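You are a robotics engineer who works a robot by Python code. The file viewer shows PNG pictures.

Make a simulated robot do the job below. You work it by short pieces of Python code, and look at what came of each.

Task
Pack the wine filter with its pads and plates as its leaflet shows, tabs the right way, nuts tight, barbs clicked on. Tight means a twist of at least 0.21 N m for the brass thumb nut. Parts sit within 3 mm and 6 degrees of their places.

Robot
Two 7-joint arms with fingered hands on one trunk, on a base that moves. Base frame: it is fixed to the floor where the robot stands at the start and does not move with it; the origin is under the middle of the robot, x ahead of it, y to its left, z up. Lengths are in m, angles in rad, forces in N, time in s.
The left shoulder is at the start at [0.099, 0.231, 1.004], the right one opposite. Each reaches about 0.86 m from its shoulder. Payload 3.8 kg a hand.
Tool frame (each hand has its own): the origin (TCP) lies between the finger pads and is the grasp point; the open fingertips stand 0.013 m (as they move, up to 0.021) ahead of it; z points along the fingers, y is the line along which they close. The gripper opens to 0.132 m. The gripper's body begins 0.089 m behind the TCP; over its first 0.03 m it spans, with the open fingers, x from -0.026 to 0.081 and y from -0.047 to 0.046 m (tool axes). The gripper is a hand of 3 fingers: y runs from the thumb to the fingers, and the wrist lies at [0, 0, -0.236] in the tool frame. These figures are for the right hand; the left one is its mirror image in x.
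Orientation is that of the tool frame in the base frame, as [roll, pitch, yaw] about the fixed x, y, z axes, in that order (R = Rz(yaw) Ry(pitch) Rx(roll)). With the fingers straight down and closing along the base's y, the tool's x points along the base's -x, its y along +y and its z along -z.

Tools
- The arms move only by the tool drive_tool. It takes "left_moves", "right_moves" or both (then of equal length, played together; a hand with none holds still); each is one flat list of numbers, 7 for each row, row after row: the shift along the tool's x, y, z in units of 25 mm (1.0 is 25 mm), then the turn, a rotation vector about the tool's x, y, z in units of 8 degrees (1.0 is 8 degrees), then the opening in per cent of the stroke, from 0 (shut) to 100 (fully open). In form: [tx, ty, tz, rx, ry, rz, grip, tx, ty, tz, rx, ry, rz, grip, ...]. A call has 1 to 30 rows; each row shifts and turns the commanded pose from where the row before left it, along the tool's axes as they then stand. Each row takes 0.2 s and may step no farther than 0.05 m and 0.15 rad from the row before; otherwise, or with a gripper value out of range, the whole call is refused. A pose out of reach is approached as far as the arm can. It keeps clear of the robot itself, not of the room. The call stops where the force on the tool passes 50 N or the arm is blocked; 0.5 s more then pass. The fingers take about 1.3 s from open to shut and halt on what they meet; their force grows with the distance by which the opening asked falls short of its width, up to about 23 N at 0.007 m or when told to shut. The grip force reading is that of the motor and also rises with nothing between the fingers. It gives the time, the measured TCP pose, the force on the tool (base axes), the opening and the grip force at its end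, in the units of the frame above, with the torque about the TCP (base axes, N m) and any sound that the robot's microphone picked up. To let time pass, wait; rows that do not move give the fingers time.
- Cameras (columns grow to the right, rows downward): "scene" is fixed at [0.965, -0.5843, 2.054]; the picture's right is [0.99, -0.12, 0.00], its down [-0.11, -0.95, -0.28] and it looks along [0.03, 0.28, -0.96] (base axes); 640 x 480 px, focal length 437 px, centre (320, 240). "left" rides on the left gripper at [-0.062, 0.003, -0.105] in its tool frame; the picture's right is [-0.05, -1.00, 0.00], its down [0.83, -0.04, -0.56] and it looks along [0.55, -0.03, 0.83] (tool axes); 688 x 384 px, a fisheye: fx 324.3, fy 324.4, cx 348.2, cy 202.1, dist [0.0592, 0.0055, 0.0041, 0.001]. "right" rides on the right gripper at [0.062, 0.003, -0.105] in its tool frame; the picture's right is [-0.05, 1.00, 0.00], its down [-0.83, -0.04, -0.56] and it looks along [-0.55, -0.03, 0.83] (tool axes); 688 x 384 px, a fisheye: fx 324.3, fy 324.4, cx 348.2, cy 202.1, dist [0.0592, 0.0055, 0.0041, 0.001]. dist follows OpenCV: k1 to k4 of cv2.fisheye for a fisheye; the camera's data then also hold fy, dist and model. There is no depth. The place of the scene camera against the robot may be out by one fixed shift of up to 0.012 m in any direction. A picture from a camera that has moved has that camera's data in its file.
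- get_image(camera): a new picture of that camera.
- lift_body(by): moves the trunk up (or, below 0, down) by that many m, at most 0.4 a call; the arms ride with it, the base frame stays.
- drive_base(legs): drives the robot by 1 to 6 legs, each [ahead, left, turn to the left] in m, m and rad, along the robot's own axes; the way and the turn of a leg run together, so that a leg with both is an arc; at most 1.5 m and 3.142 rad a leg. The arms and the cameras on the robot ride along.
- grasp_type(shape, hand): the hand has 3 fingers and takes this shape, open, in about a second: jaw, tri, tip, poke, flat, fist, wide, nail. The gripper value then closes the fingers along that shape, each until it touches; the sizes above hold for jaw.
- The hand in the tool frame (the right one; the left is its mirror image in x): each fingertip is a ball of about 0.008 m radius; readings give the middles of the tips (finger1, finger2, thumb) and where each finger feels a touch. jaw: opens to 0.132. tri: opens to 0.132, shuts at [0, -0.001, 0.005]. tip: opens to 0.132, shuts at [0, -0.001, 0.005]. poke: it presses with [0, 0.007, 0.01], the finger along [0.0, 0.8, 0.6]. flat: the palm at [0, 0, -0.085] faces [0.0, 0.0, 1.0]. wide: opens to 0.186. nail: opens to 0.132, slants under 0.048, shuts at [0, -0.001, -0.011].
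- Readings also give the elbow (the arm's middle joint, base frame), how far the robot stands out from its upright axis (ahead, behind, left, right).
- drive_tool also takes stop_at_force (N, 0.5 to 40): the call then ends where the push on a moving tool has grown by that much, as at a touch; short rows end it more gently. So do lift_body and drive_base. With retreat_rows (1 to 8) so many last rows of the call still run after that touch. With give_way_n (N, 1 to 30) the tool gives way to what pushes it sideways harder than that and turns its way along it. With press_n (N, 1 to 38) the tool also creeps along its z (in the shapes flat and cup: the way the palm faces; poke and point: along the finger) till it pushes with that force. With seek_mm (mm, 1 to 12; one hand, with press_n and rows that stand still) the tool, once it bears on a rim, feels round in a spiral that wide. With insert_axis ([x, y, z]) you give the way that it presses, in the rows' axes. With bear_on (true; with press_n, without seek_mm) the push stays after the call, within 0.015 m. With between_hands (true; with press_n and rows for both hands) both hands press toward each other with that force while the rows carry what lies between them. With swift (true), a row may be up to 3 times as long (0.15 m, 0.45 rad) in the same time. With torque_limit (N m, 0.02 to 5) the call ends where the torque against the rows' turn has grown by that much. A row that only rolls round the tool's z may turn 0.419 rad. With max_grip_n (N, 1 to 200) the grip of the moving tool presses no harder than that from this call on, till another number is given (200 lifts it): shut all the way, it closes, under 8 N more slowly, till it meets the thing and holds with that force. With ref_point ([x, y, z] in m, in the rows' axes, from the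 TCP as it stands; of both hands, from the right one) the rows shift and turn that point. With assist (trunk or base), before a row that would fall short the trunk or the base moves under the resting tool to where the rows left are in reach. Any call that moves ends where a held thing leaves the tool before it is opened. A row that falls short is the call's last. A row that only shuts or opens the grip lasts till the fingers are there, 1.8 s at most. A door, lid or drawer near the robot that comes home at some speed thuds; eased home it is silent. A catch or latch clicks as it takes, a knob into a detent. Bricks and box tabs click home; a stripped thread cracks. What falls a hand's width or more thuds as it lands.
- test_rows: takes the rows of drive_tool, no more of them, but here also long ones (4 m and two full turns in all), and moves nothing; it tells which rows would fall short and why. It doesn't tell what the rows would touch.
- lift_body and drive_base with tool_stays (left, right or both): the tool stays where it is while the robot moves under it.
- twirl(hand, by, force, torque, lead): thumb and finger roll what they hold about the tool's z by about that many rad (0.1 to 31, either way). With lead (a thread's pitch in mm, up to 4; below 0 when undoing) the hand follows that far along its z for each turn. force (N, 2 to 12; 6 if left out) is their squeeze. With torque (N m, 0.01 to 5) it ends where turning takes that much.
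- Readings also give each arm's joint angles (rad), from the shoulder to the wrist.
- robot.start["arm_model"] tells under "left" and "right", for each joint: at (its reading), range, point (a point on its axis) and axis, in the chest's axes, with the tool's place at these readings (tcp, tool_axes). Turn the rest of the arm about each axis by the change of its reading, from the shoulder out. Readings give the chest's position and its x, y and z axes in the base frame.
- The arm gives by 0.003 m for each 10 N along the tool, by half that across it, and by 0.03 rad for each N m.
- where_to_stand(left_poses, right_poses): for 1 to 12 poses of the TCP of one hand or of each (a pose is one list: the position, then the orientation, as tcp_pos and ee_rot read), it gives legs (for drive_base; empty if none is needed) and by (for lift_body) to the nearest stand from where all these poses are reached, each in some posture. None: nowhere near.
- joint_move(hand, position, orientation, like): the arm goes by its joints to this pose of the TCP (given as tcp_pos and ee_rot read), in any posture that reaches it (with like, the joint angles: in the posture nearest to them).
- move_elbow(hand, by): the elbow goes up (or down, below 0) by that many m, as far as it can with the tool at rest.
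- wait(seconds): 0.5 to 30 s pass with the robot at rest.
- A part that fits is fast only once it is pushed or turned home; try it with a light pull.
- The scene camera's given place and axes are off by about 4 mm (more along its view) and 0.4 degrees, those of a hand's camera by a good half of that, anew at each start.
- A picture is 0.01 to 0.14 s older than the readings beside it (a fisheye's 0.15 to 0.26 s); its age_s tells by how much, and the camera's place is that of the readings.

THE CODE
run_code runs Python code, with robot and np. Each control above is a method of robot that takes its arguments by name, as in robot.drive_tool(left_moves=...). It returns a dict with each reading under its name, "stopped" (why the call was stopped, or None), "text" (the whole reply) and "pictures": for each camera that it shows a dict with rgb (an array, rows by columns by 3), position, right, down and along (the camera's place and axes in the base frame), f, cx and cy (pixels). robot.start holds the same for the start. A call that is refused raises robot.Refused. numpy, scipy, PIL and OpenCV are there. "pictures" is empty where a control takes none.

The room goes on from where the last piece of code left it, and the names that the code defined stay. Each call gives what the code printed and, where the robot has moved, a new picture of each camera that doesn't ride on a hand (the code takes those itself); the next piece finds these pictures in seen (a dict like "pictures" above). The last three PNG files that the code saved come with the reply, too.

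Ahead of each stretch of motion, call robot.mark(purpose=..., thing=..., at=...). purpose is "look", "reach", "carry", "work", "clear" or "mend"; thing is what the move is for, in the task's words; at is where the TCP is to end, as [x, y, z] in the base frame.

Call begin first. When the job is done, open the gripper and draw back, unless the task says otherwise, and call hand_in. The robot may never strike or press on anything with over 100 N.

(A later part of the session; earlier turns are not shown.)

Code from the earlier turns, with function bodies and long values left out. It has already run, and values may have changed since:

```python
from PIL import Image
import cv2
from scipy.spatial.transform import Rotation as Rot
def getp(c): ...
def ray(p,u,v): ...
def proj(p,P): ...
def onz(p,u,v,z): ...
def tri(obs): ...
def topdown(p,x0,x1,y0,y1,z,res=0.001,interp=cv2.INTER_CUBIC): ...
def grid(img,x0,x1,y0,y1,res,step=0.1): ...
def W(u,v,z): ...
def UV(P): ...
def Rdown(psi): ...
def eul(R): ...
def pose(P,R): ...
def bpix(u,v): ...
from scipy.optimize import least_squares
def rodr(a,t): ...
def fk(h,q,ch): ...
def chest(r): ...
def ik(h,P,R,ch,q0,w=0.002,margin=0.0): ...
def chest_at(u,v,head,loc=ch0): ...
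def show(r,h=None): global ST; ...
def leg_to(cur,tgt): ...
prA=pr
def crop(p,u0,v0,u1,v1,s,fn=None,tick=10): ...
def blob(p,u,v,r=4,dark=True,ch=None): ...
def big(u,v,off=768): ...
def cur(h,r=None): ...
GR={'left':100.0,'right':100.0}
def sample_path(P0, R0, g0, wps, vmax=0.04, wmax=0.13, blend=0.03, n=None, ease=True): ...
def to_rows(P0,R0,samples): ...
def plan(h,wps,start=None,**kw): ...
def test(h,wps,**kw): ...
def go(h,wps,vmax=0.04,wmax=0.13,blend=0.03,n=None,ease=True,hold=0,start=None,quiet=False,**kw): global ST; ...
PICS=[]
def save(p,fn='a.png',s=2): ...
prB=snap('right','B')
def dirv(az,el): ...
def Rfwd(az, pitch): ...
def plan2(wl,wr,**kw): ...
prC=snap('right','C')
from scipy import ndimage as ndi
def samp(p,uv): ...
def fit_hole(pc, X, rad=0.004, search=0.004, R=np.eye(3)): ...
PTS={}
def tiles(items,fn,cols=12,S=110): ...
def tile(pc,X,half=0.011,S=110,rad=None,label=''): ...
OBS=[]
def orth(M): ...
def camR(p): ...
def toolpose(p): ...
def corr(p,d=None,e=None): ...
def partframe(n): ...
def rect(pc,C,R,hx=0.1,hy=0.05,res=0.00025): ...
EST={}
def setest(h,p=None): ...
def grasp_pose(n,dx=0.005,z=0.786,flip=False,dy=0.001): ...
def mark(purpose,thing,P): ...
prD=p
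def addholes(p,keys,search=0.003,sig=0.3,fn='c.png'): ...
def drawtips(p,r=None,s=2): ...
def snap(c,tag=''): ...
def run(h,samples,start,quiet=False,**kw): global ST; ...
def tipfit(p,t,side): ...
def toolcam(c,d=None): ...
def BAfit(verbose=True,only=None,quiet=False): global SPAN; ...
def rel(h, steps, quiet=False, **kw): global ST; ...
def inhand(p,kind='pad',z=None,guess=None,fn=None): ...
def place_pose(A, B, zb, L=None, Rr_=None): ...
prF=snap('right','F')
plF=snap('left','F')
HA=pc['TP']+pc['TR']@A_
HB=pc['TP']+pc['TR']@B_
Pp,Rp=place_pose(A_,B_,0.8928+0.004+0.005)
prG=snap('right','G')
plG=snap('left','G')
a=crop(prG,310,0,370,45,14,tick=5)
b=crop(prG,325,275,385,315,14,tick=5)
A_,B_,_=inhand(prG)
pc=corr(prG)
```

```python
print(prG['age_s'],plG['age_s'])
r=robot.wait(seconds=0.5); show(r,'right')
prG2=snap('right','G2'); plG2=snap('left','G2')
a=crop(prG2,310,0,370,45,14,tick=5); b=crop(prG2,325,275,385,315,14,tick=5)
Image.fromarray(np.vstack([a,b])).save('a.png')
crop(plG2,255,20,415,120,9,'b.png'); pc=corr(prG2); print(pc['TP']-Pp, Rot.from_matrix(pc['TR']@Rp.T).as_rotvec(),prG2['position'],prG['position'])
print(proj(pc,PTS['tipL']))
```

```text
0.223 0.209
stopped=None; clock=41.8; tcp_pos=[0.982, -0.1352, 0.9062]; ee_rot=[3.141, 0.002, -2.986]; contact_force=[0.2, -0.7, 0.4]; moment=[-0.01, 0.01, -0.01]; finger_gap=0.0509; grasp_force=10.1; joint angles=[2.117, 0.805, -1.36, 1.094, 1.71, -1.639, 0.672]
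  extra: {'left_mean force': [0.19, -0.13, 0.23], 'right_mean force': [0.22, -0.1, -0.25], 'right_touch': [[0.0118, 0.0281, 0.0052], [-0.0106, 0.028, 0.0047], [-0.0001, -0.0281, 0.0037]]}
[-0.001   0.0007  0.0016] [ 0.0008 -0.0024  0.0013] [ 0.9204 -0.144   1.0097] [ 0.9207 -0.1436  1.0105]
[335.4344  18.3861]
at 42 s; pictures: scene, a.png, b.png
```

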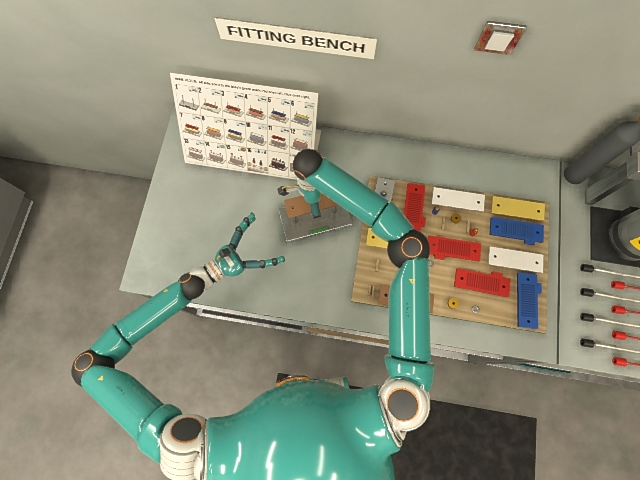

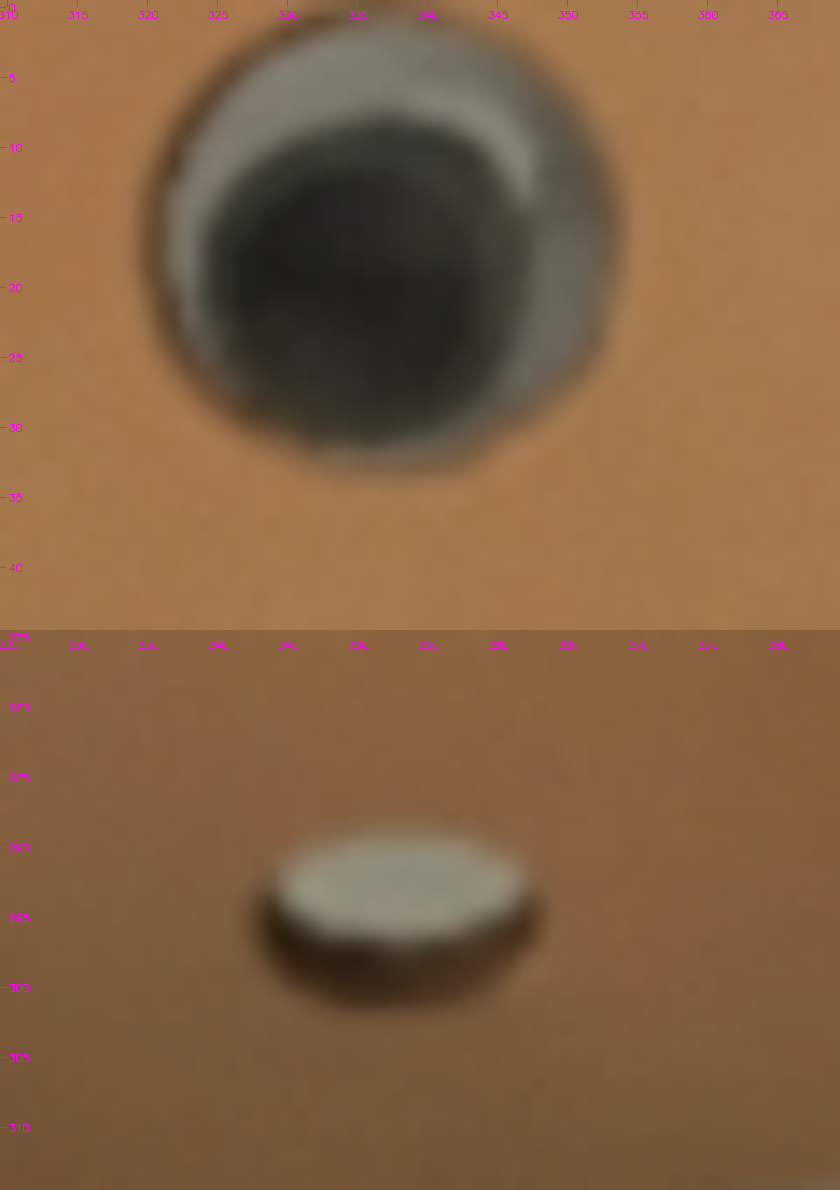

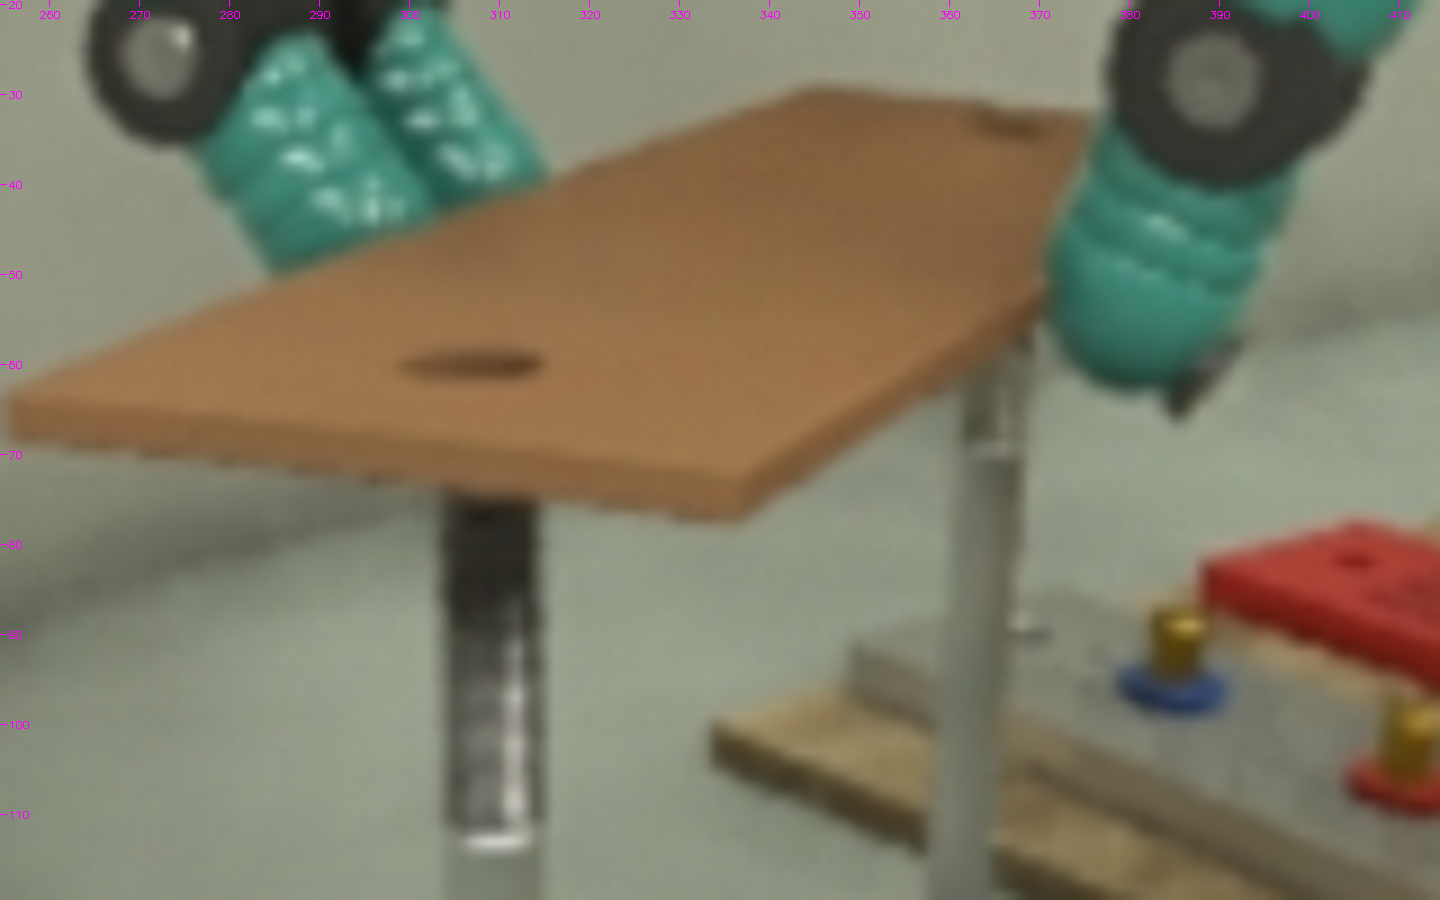

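```python
ZT=0.8932; RROD=0.004
def find_rod(p,A,thick,rh,fn='a.png',search=0.0045,zt=None):
    # rod tip seen through the near hole; returns its place in the tool frame
    pc=corr(p); tc=toolcam('right'); tc['rgb']=p['rgb']
    zt=(pc['TP'][2]-((zt or ZT)-0.0008)); g0=pc['TR'].T@(PTS['tipL']-pc['TP'])
    ang=np.linspace(0,2*np.pi,48,endpoint=False); D=np.stack([np.cos(ang),np.sin(ang),0*ang],1)
    c=tc['position']
    def vis(X,m=0.0004):
        ok=np.ones(X.shape[:-1],bool)
        for z in (A[2],A[2]+thick):
            Y=c+(X-c)*((z-c[2])/(X[...,2:3]-c[2])); ok&=np.linalg.norm(Y[...,:2]-A[:2],axis=-1)<rh-m
        uv=proj(tc,X); return ok&(uv[...,1]>0.5)
    g=np.arange(-search,search,0.0001); GX,GY=np.meshgrid(g,g); C=np.stack([A[0]+GX,A[1]+GY,np.full_like(GX,zt)],-1).reshape(-1,3)
    Xi=C[:,None]+D*(RROD-0.0004); Xo=C[:,None]+D*(RROD+0.0004)
    v=vis(Xo,0.0001)&vis(Xi,0.0001); si=samp(tc,proj(tc,Xi)); so=samp(tc,proj(tc,Xo))
    d=np.clip((so-si).sum(-1),-30,150)
    sc=(d*v).sum(1)/(v.sum(1)+10); k=sc.argmax(); X=C[k]
    im=crop(p,305,0,370,45,14,tick=5)
    for q in proj(tc,X+D*RROD): cv2.circle(im,(int((q[0]-305+.5)*14),int((q[1]+.5)*14)),2,(255,0,0),-1)
    for q in proj(tc,A+D*rh): cv2.circle(im,(int((q[0]-305+.5)*14),int((q[1]+.5)*14)),2,(0,255,0),-1)
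    if fn: Image.fromarray(im).save(fn)
    print('rod in tool',X*1000,'by readings',g0*1000,'score',round(sc[k],1),'n',v[k].sum())
    return X,im
A_,B_,_=inhand(prG2)
X,_=find_rod(prG2,A_,0.004,0.005)
pc=corr(prG2); Lw=pc['TP']+pc['TR']@X; print(Lw,PTS['tipL'])
def az_err(pl,uvh,uvr,rng):
    pc=corr(pl); a=ray(pc,*uvh); b=ray(pc,*uvr)
    return (np.arctan2(a[1],a[0])-np.arctan2(b[1],b[0]))*rng
print('left view, hole minus rod (to the left +):',az_err(plG2,(307,60),(309.1,90),0.225),az_err(plG2,(366.5,33.4),(364.9,69.5),0.34))
print('by right camera:',pc['TR']@A_+pc['TP']-Lw, pc['TR']@B_+pc['TP']-(Lw+PTS['tipR']-PTS['tipL']))
```

```text
holes in tool [56.1626 -0.1542  2.2012] [-67.8351  -0.9132   2.2012] radii [np.float64(4.63), np.float64(4.98)] rms [np.float64(0.5), np.float64(0.17)] [26, 36]
rod in tool [54.7626 -0.6542 13.327 ] by readings [55.1268 -0.7477 12.8869] score 96.4 n 34
[ 0.9282 -0.1455  0.8923] [ 0.9279 -0.1457  0.8927]
left view, hole minus rod (to the left +): 0.0013428453701455846 0.0010468546872396678
by right camera: [-0.0015  0.0003  0.0111] [-0.0015  0.0006  0.0114]
at 42 s; pictures: a.png
```

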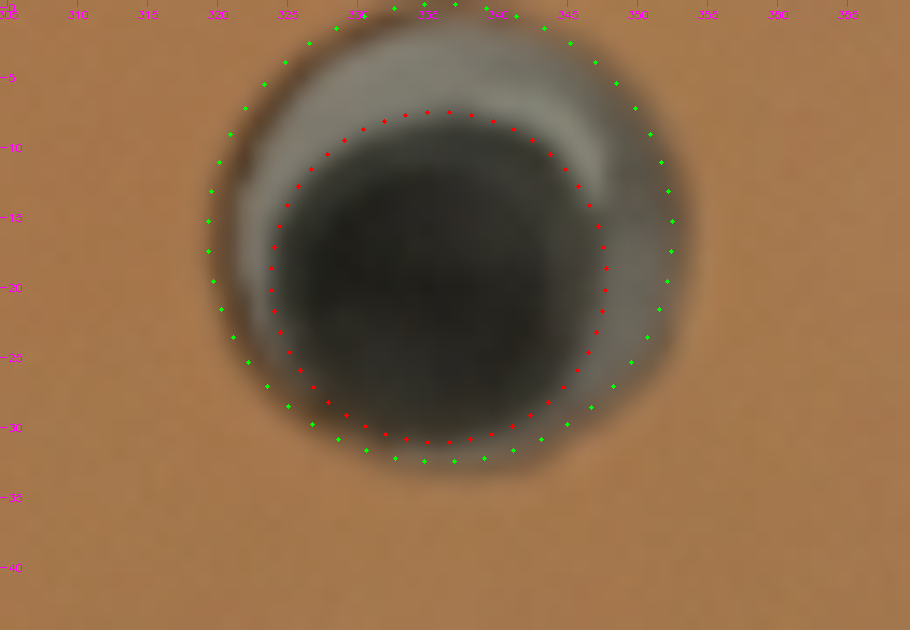

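```python
def fit_hole2(pc,X,rad,R=np.eye(3)):
    X=np.array(X,float); e1,e2=R[:,0],R[:,1]
    ang=np.linspace(0,2*np.pi,48,endpoint=False); D=np.outer(np.cos(ang),e1)+np.outer(np.sin(ang),e2)
    for it,w in enumerate((0.0022,0.0012,0.0009)):
        rr=np.arange(rad+w+0.0006,rad-w-0.0003,-0.00005)
        uv=proj(pc,X+D[:,None]*rr[None,:,None]); s=ndi.gaussian_filter1d(samp(pc,uv),3,axis=1)
        g=np.linalg.norm(np.gradient(s,axis=1),axis=2); pts=[]
        for k in range(48):
            ok=(uv[k,:,1]>0.3)&(uv[k,:,1]<382.5)&(uv[k,:,0]>0.3)&(uv[k,:,0]<686.5)
            gk=g[k]; m=gk.max()
            if m<0.5: continue
            pk=[j for j in range(2,len(gk)-2) if gk[j]>=gk[j-1] and gk[j]>gk[j+1] and gk[j]>0.45*m and ok[max(j-8,0)]]
            if pk: pts.append([rr[pk[0]]*np.cos(ang[k]),rr[pk[0]]*np.sin(ang[k])])
        if len(pts)<12: return None
        pts=np.array(pts)
        f=least_squares(lambda x:np.r_[np.linalg.norm(pts-x[:2],axis=1)-x[2],1.0*(x[2]-rad)]*1000,[0,0,rad],loss='cauchy',f_scale=0.12,x_scale=0.001)
        X=X+f.x[0]*e1+f.x[1]*e2
    return X,f.x[2],np.median(np.abs(f.fun[:-1])),len(pts)
RH={'pad':0.005,'plate':0.0045,'top':0.0045}; TH={'pad':0.004,'plate':0.010,'top':0.012}
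def inhand(p,kind='pad',z=None,guess=None,search=True,quiet=False):
    tc=toolcam(p['cam']); tc['rgb']=p['rgb']; out=[]; rad=RH[kind]
    z=z if z is not None else (guess[0][2] if guess is not None and len(guess[0])>2 else 0.003)
    for g in (guess if guess is not None else [(0.056,0),(-0.068,0)]):
        X=np.array([g[0],g[1],z])
        if search:
            f=fit_hole(tc,X,rad=rad,search=0.004); X=f[0] if f is not None else X
        out.append(fit_hole2(tc,X,rad))
    if any(f is None for f in out): print('no fit',out); return None
    uv=[proj(tc,f[0]) for f in out]
    A,B=out[0][0],out[1][0]; c=tc['position']; k=0.124/np.linalg.norm(A-B)
    A2,B2=c+(A-c)*k,c+(B-c)*k
    if not quiet: print('holes in tool',np.round(A2*1000,2),np.round(B2*1000,2),'radii',[round(float(f[1]*k*1000),2) for f in out],'med',[round(float(f[2]),2) for f in out],[f[3] for f in out])
    return A2,B2,uv
for q in (PICS[[i for i,x in enumerate(PICS) if x['tag']=='G1'][0]],prF,prG,prG2): res=inhand(q)
A_,B_,_=res
def correction(p,A,B,X):
    pc=corr(p); Lw=pc['TP']+pc['TR']@X
    P,R=place_pose(A,B,0,Lw,Lw+PTS['tipR']-PTS['tipL']); P[2]=pc['TP'][2]
    print('correction mm',np.round((P-pc['TP'])*1000,2),'mrad',np.round(Rot.from_matrix(R@pc['TR'].T).as_rotvec()*1000,1))
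    return (pc['TP'],pc['TR']),(P,R)
st,(P1,R1)=correction(prG2,A_,B_,X)
S=[(P1-[0,0,d],R1,0) for d in (0.0015,0.0035,0.006,0.008,0.010,0.013,0.017)]; S+=[S[-1]]*2
mark('carry','first brown pad',[P1[0],P1[1],0.805])
r=run('right',S,st,stop_at_force=3)
prH=snap('right','H'); plH=snap('left','H')
A2,B2,_=inhand(prH,guess=[A_,B_],search=False); X2,im=find_rod(prH,A2,0.0,0.0065,fn=None)
b=crop(prH,320,275,385,320,14,tick=5)
Image.fromarray(np.vstack([im,b])).save('a.png'); crop(plH,255,20,415,120,9,'b.png');
```

```text
holes in tool [55.98  0.46  2.2 ] [-68.01  -0.58   2.2 ] radii [4.99, 5.0] med [0.03, 0.07] [42, 48]
holes in tool [55.95  0.08  2.38] [-68.05  -0.84   2.38] radii [5.24, 4.97] med [0.04, 0.14] [46, 48]
holes in tool [55.93 -0.01  2.37] [-68.07  -0.85   2.37] radii [5.16, 4.94] med [0.04, 0.13] [46, 48]
holes in tool [55.97  0.07  2.33] [-68.02  -0.84   2.33] radii [5.2, 4.95] med [0.03, 0.13] [45, 48]
correction mm [ 1.33 -0.6   0.  ] mrad [-0.8  2.4 -1.5]
stopped=None; clock=43.8; tcp_pos=[0.9829, -0.1367, 0.8876]; ee_rot=[3.14, -0.005, -2.984]; contact_force=[0.7, 0.4, -0.1]; moment=[0.0, 0.0, 0.0]; finger_gap=0.0509; grasp_force=10.5; joint angles=[2.082, 0.813, -1.358, 1.122, 1.698, -1.606, 0.681]
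  extra: {'left_mean force': [-0.29, -0.14, -0.26], 'right_mean force': [-0.06, -0.13, -0.29], 'right_touch': [[0.0125, 0.0275, 0.0052], [-0.011, 0.0285, 0.0045], [-0.0005, -0.0275, 0.0036]], "right joints allow a turn about the tool's z of": [2.269, -3.665]}
holes in tool [55.86  0.18  2.51] [-68.14  -0.48   2.51] radii [5.39, 4.87] med [0.06, 0.3] [46, 46]
rod in tool [56.663  -0.8154 -4.7144] by readings [55.834   0.7973 -4.724 ] score 24.1 n 44
at 44 s; pictures: scene, a.png, b.png
```

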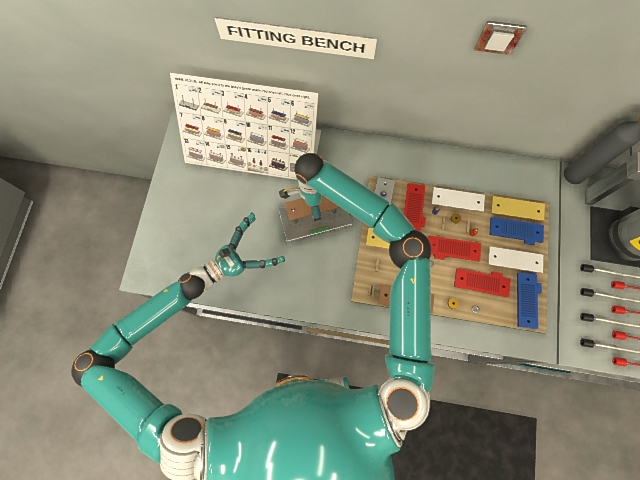

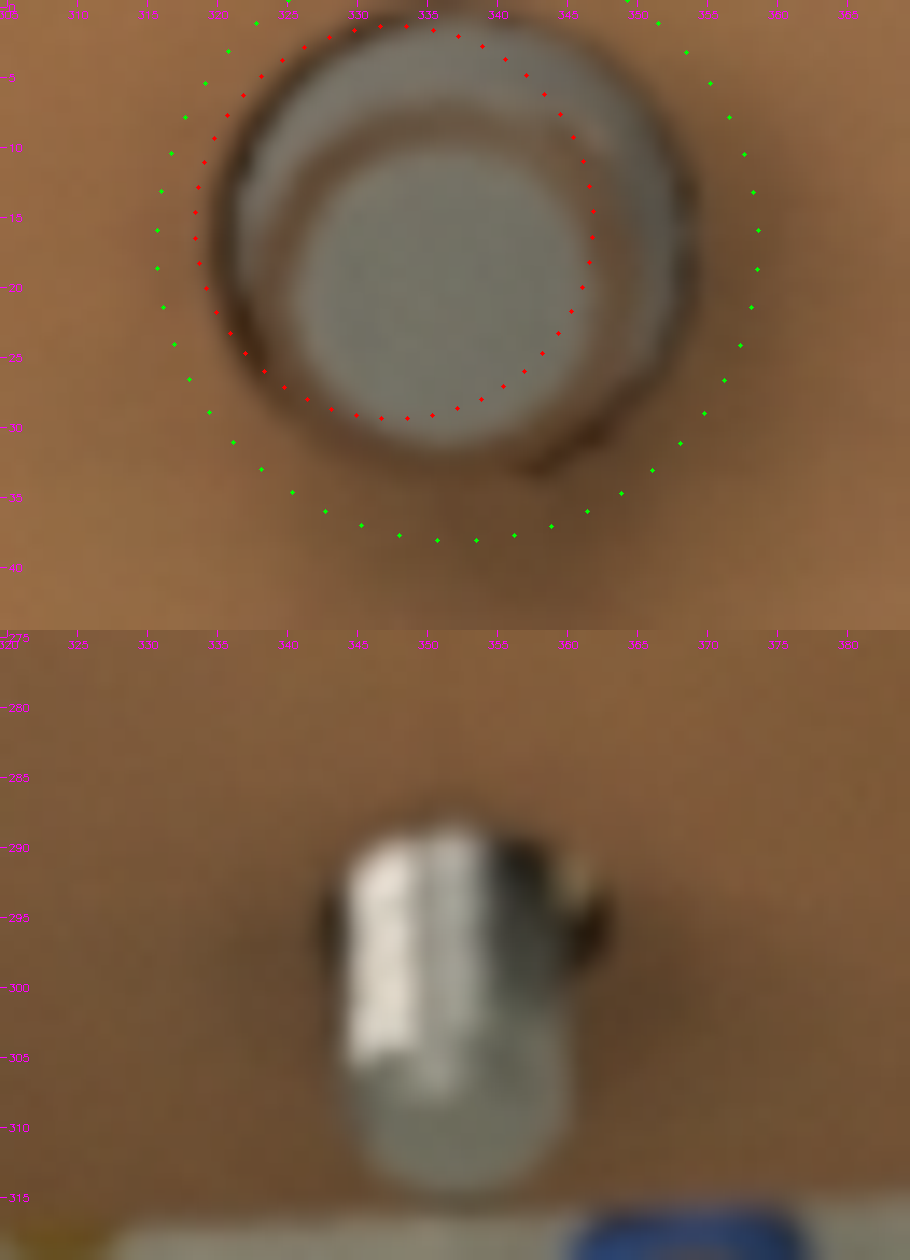

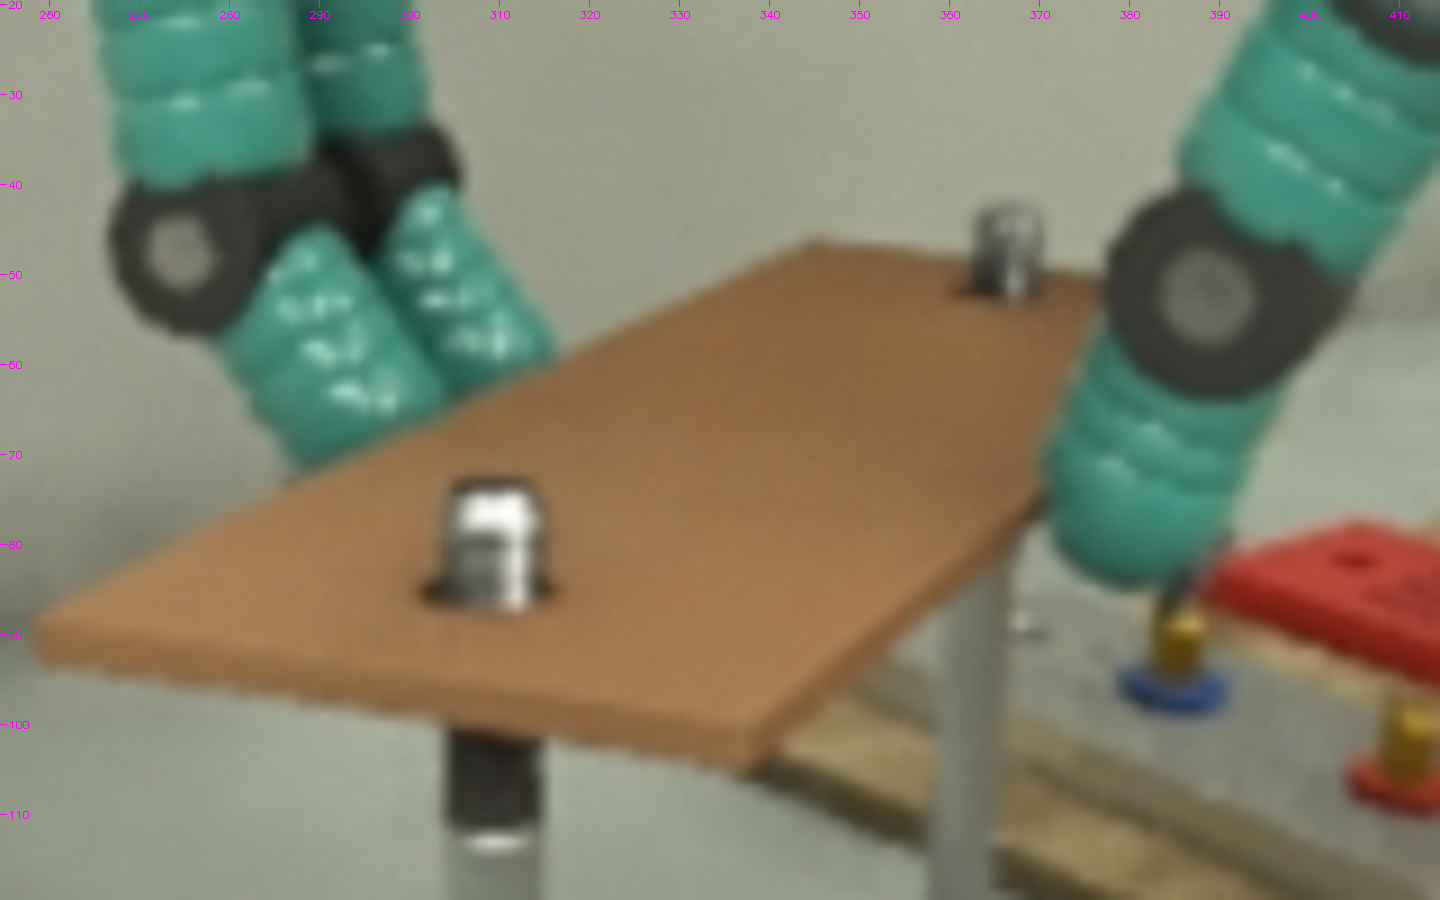

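```python
for q in (prA,prB,prC,prD,prF): q['loose']=True
OBS.append((prH,'tipL',np.array([336.1,20.6]),0.3)); OBS.append((prH,'tipR',np.array([352.5,310.3]),0.4))
pc=corr(prH); tc=toolcam('right')
a=ray(tc,336.1,20.6); b=ray(tc,352.5,310.3); c=tc['position']; up=pc['TR'].T@np.array([0,0,-1.])
a=a/(a@up); b=b/(b@up); k=0.124/np.linalg.norm(a-b); La,Lb=c+a*k,c+b*k
print(La*1000,Lb*1000,pc['TP']+pc['TR']@La,pc['TP']+pc['TR']@Lb, pc['TP'])
st=(pc['TP'],pc['TR'])
P1,R1=place_pose(A_,B_,0,pc['TP']+pc['TR']@La,pc['TP']+pc['TR']@Lb); P1[2]=pc['TP'][2]; print(P1-st[0],Rot.from_matrix(R1@st[1].T).as_rotvec())
zs=np.linspace(P1[2],0.813,16)[1:]
S=[(np.r_[P1[:2],z],R1,0) for z in zs]; S+=[S[-1]]*2
r=run('right',S,st,stop_at_force=4)
prI=snap('right','I'); plI=snap('left','I'); save(prI,'a.png'); crop(plI,220,0,460,260,5,'b.png');
```

```text
[55.1835  0.0937 -5.6369] [-68.8083  -1.1758  -6.2853] [ 0.9287 -0.1463  0.8936] [ 1.0513 -0.1281  0.8936] [ 0.9831 -0.1377  0.8877]
[ 0.0008 -0.      0.    ] [-0.0015 -0.0055 -0.0029]
stopped=None; clock=47.4; tcp_pos=[0.9851, -0.1377, 0.8142]; ee_rot=[-3.141, 0.001, -2.985]; contact_force=[-0.4, 0.4, 0.0]; moment=[-0.03, -0.02, 0.0]; finger_gap=0.0509; grasp_force=9.7; joint angles=[1.981, 0.789, -1.403, 1.14, 1.649, -1.485, 0.691]
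  extra: {'left_mean force': [0.12, -0.2, 0.02], 'right_mean force': [-0.39, 0.15, -0.53], 'right_touch': [[0.0116, 0.0285, 0.0065], [-0.0108, 0.0288, 0.0043], [0.0001, -0.0279, 0.0041]], "right joints allow a turn about the tool's z of": [2.269, -3.665]}
at 47 s; pictures: scene, a.png, b.png
```

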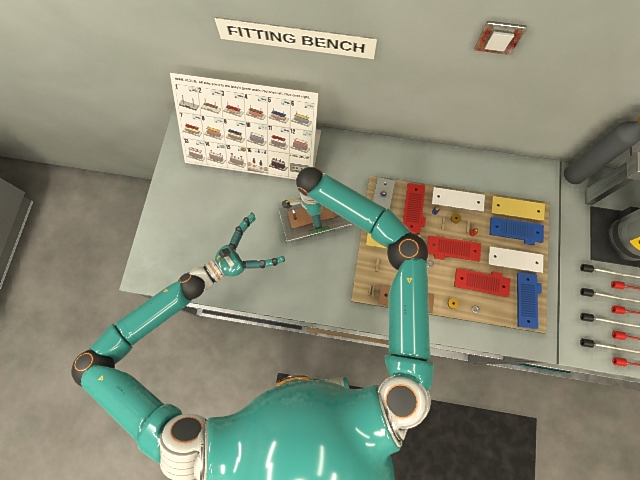

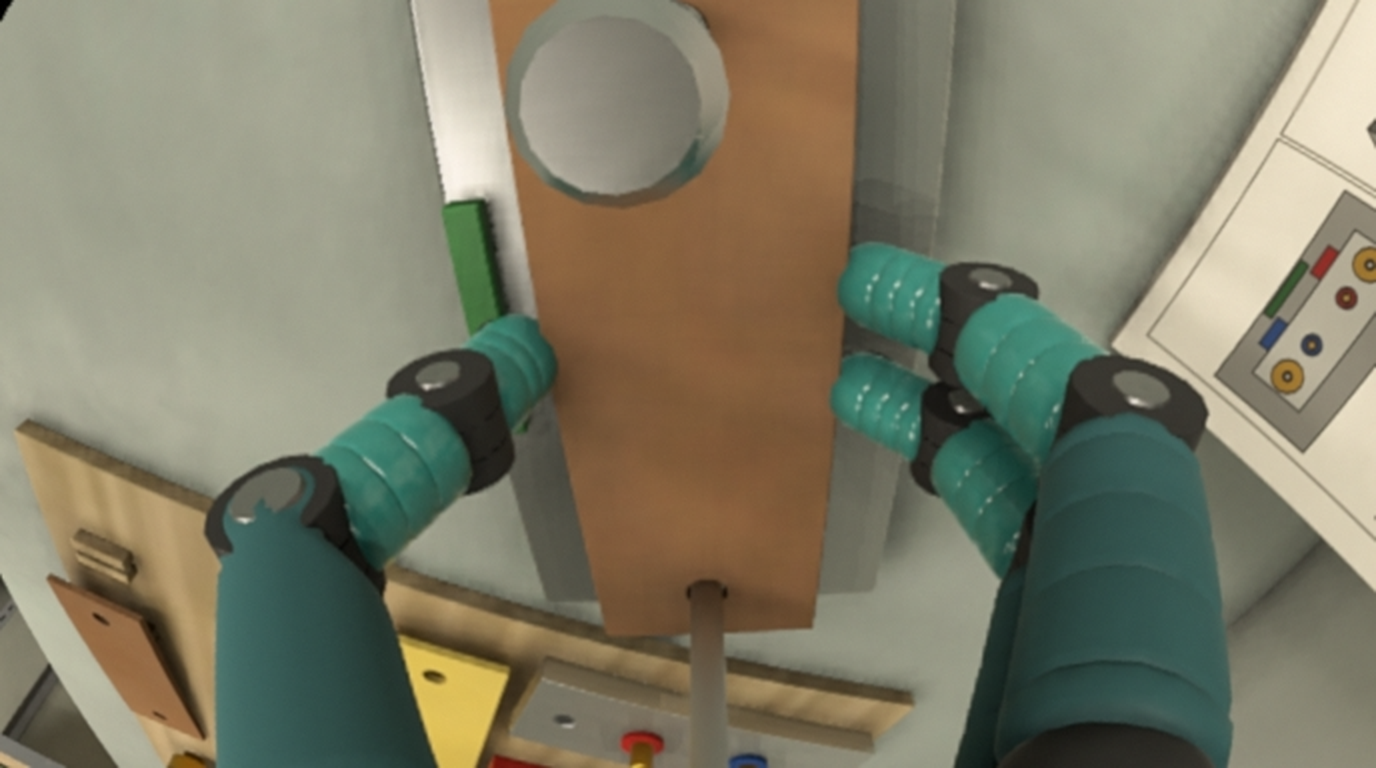

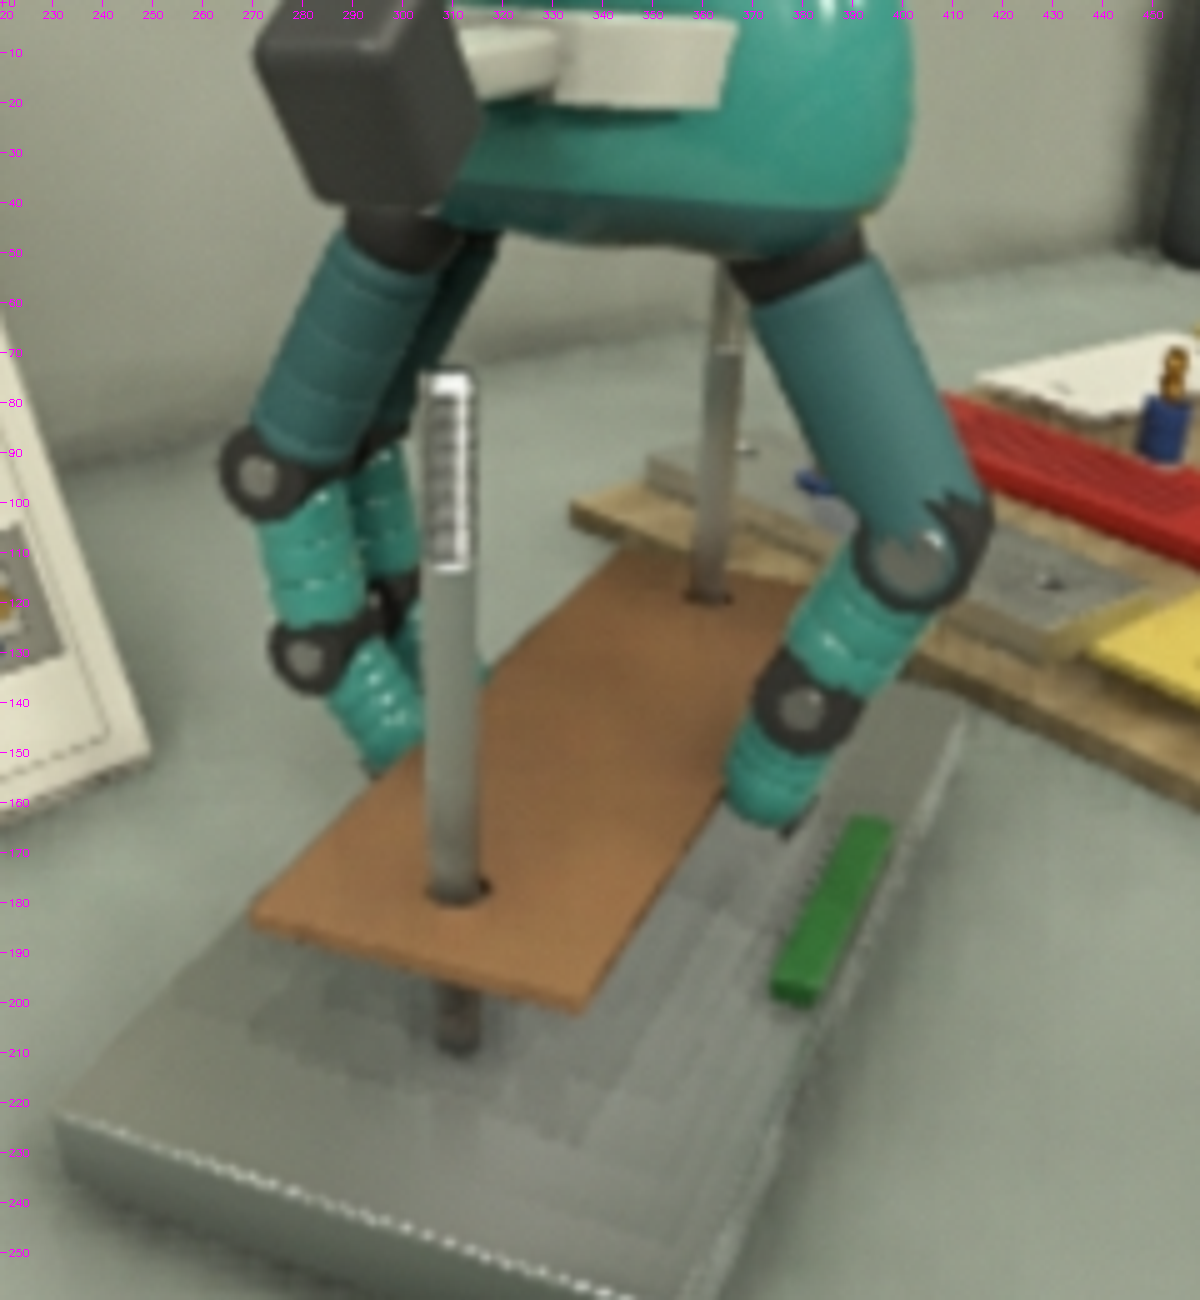

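```python
def est(h='right',p=None):
    pc=corr(p if p is not None else snap(h)); return pc['TP'],pc['TR']
st=est(p=prI)
S=[(st[0]-[0,0,d],st[1],0) for d in (0.005,0.009,0.012,0.0135)]
r=run('right',S,st,stop_at_force=3)
def leave_to(n,thing,Pg,Rg,grip=52,via=None,zc=0.918,mid_psi=None):
    # let go, rise off the rods and go over the next part
    P0,R0=est()
    mark('clear','placed part',[P0[0],P0[1],zc])
    rel('right',[(0,0,0,52)],quiet=True)
    mark('reach',thing,Pg)
    psi0=np.arctan2(-R0[1,0],-R0[0,0]); psi1=np.arctan2(-Rg[1,0],-Rg[0,0]) if mid_psi is None else mid_psi
    d=Pg-P0; d[2]=0; L=np.linalg.norm(d); 
    M=P0+d*min(0.17/L,0.6); M[2]=zc
    wps=[(np.r_[P0[:2],zc+0.004],R0,52),(M,Rdown(psi0+(psi1-psi0)*min(0.17/L,0.6)),52)]+(via or [])+[(Pg,Rg,grip)]
    t=robot.test_rows(right_moves=plan('right',wps,start=(P0,R0),vmax=0.035,blend=0.02)[:210])['text']
    if not t.startswith('every row'): print(t); return None
    return go('right',wps,start=(P0,R0),vmax=0.035,blend=0.02,hold=2)
Pg,Rg=grasp_pose('red2',z=0.815)
leave_to('red2','first red plate',Pg,Rg)
p=snap('right','red2'); q=snap('left','L1'); save(p,'a.png'); save(q,'b.png')
```

```text
stopped=None; clock=48.7; tcp_pos=[0.9825, -0.1361, 0.8003]; ee_rot=[-3.141, 0.001, -2.985]; contact_force=[-0.1, -0.3, 1.4]; moment=[-0.01, 0.0, 0.01]; finger_gap=0.0509; grasp_force=10.6; joint angles=[1.96, 0.778, -1.407, 1.133, 1.635, -1.466, 0.691]
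  extra: {'right_touch': [[0.0121, 0.0274, 0.0038], [-0.0113, 0.0281, 0.0051], [0.0003, -0.0284, 0.0046]], "right joints allow a turn about the tool's z of": [2.269, -3.665]}
stopped=None; clock=54.0; tcp_pos=[1.391, -0.2877, 0.8164]; ee_rot=[-3.139, -0.002, 2.856]; contact_force=[0.8, 0.1, -0.1]; moment=[-0.01, 0.01, 0.0]; finger_gap=0.0683; grasp_force=0.2; joint angles=[1.667, 1.848, -1.443, 1.627, 1.824, -1.274, 0.499]
  extra: {'left_mean force': [0.17, 0.25, 0.31], 'right_mean force': [-0.15, 0.14, 0.26], "right joints allow a turn about the tool's z of": [2.443, -3.491]}
  rows 20 err mm [-1.1 -1.5  1.4] deg [-0.11  0.15 -0.01]
at 54 s; pictures: scene, a.png, b.png
```

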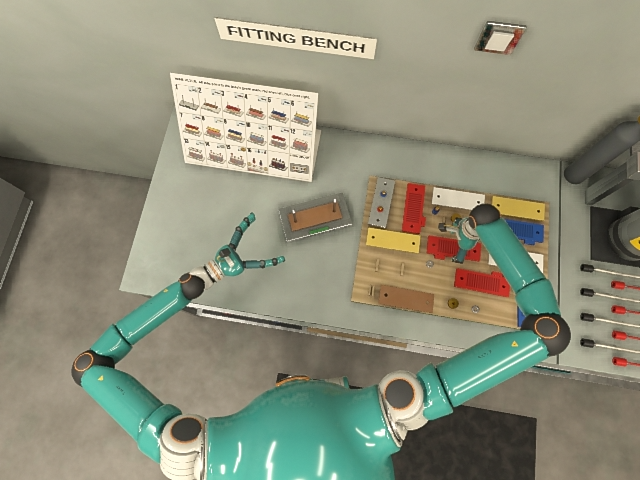

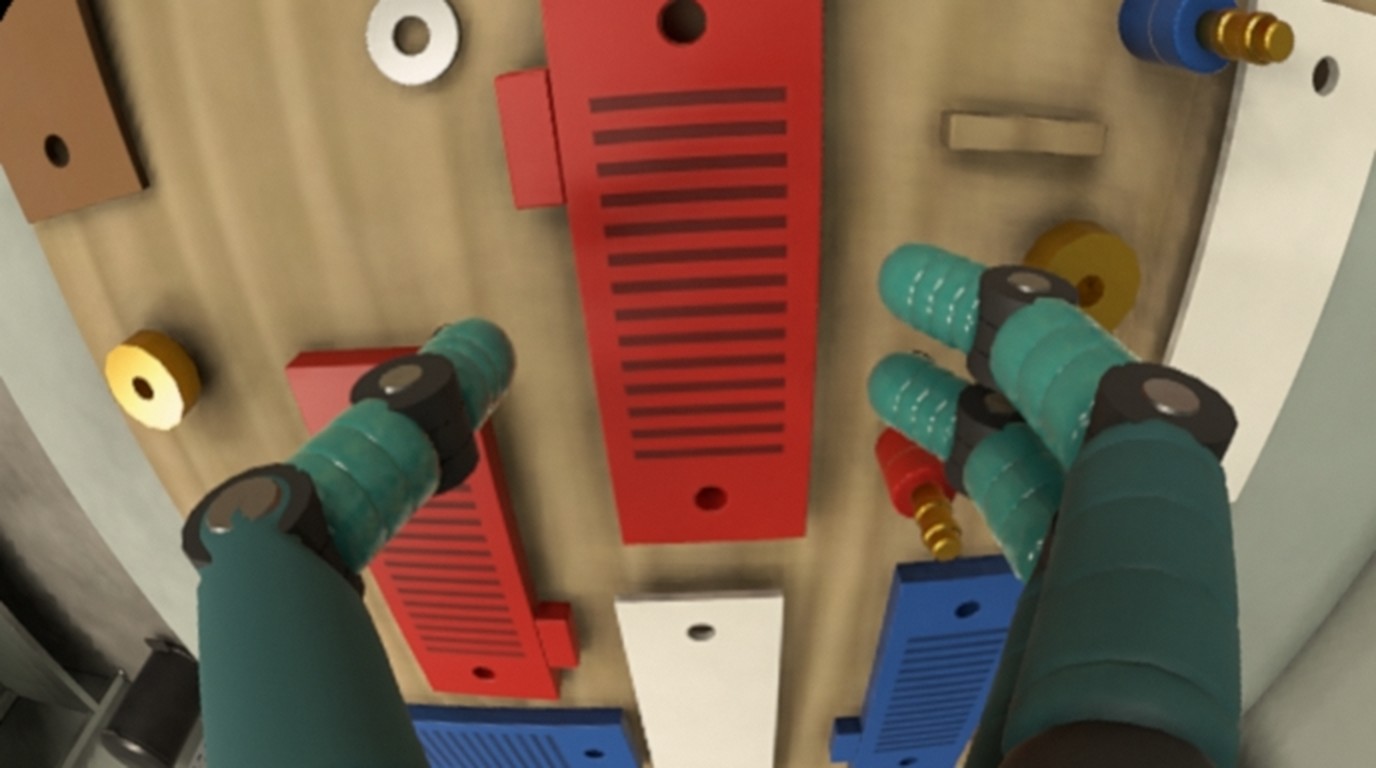

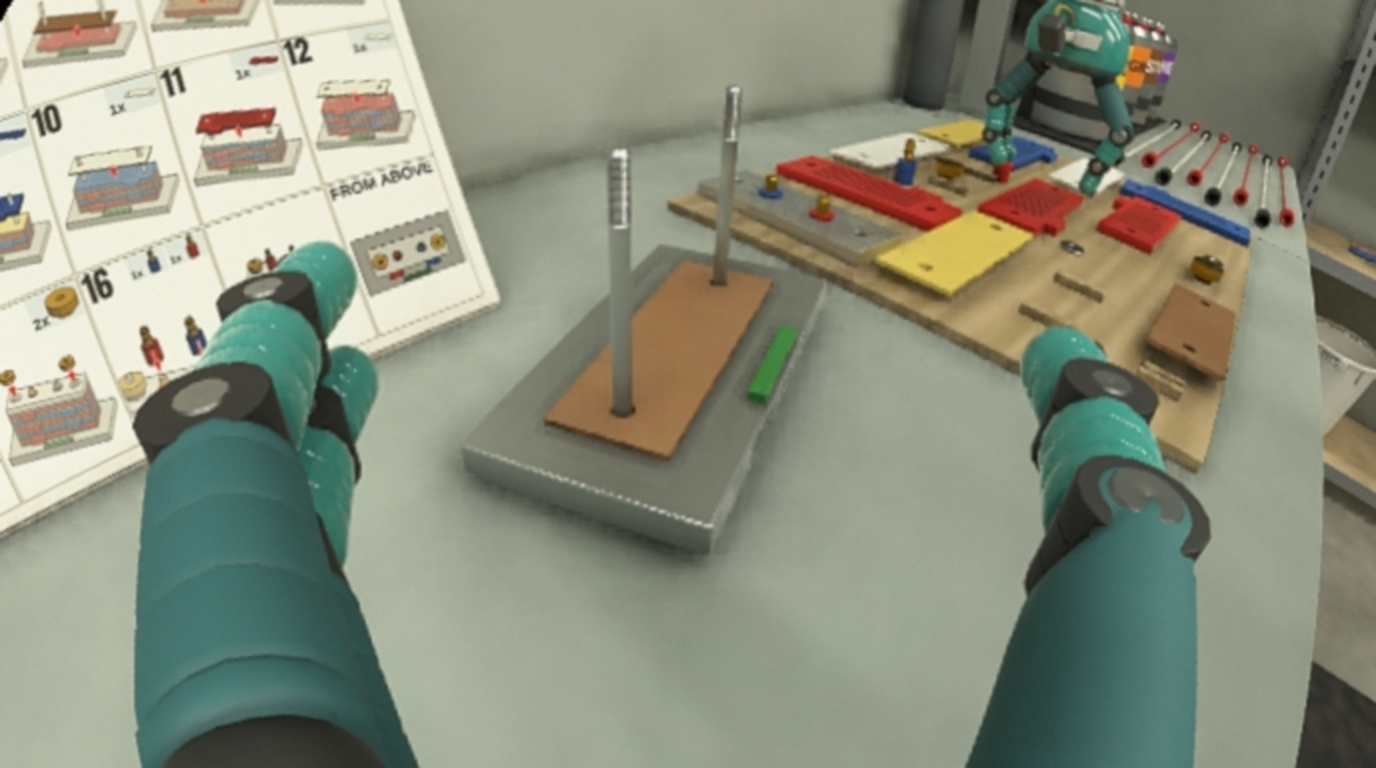

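```python
def locate(p,n,kind):
    pc=corr(p); out=[]
    for i in (0,1):
        X=PTS[f'{n}_{i}']; f=fit_hole(pc,X,rad=RH[kind],search=0.004)
        f=fit_hole2(pc,f[0] if f else X,RH[kind]); out.append(f)
        print(n,i,None if f is None else (np.round((f[0]-X)*1000,1),round(f[1]*1000,2),round(f[2],2),f[3]))
    if any(f is None for f in out): return None
    A,B=out[0][0],out[1][0]; print('span',np.linalg.norm(A-B))
    for i in (0,1): OBS.append((p,f'{n}_{i}',proj(pc,out[i][0]),0.3))
    return A,B
def descend_grip(p,AB,kind,flip=False,dx=0.005,grip=50,force=10,zt=0.7833,dy=0.0005,close=True):
    A,B=AB; st=est(p=p)
    psi=np.arctan2(*(B-A)[1::-1])+(np.pi if flip else 0); R=Rdown(psi); P=(A+B)/2+R[:,0]*dx+R[:,1]*dy; P[2]=zt+0.005
    print('shift',np.round((P-st[0])*1000,1))
    mid=P.copy(); mid[2]=max(P[2]+0.012,(P[2]+st[0][2])/2)
    S=sample_path(*st,GR['right'],[(mid,R,grip),(P,R,grip)],vmax=0.005,ease=False,blend=0)
    S+=[(P-[0,0,d],R,grip) for d in (0.002,0.0035,0.0045,0.0055,0.0065,0.0075,0.0085)]
    r=run('right',S,st,stop_at_force=2.5,quiet=True); print('touch:',r['right_tcp_pos'],r.get('right_touch'),r['right_contact_force'],(r['stopped'] or '')[:20])
    if not close or abs(r['right_tcp_pos'][2]-zt)>0.003: print('not closing'); return None
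    up=0.0012 if kind=='pad' else 0.0003
    r=rel('right',[(0,0,-up,grip),(0,0,0,0)],max_grip_n=force,quiet=True)
    print('grip:',r['right_tcp_pos'],r['right_finger_gap'],r['right_grasp_force'],r.get('right_touch'),r['right_contact_force'])
    g=snap('right','grip'); return g
AB=locate(p,'red2','plate')
mark('reach','first red plate',[*((AB[0]+AB[1])/2)[:2],0.784])
g=descend_grip(p,AB,'plate')
save(g,'a.png'); A_,B_,_=inhand(g,'plate',z=0.0035)
```

```text
red2 0 (array([-0.6, -0.4,  0. ]), np.float64(4.87), np.float64(0.07), 37)
red2 1 (array([ 0.1, -0.2,  0. ]), np.float64(4.55), np.float64(0.09), 48)
span 0.12453876132126747
shift [  0.1   1.2 -27.9]
touch: [1.392, -0.2844, 0.7831] [None, [-0.0108, 0.0422, 0.0137], None] [-0.2, -0.4, 0.3] stopped in row 12 (r
grip: [1.3919, -0.2843, 0.7834] 0.0525 9.9 [[0.0119, 0.0299, 0.0068], [-0.0115, 0.0302, 0.008], [-0.0001, -0.0299, 0.0055]] [-0.1, 0.2, 1.8]
holes in tool [56.95  0.08  3.52] [-67.05  -0.48   3.52] radii [4.91, 4.63] med [0.07, 0.08] [38, 48]
at 58 s; pictures: scene, a.png
```

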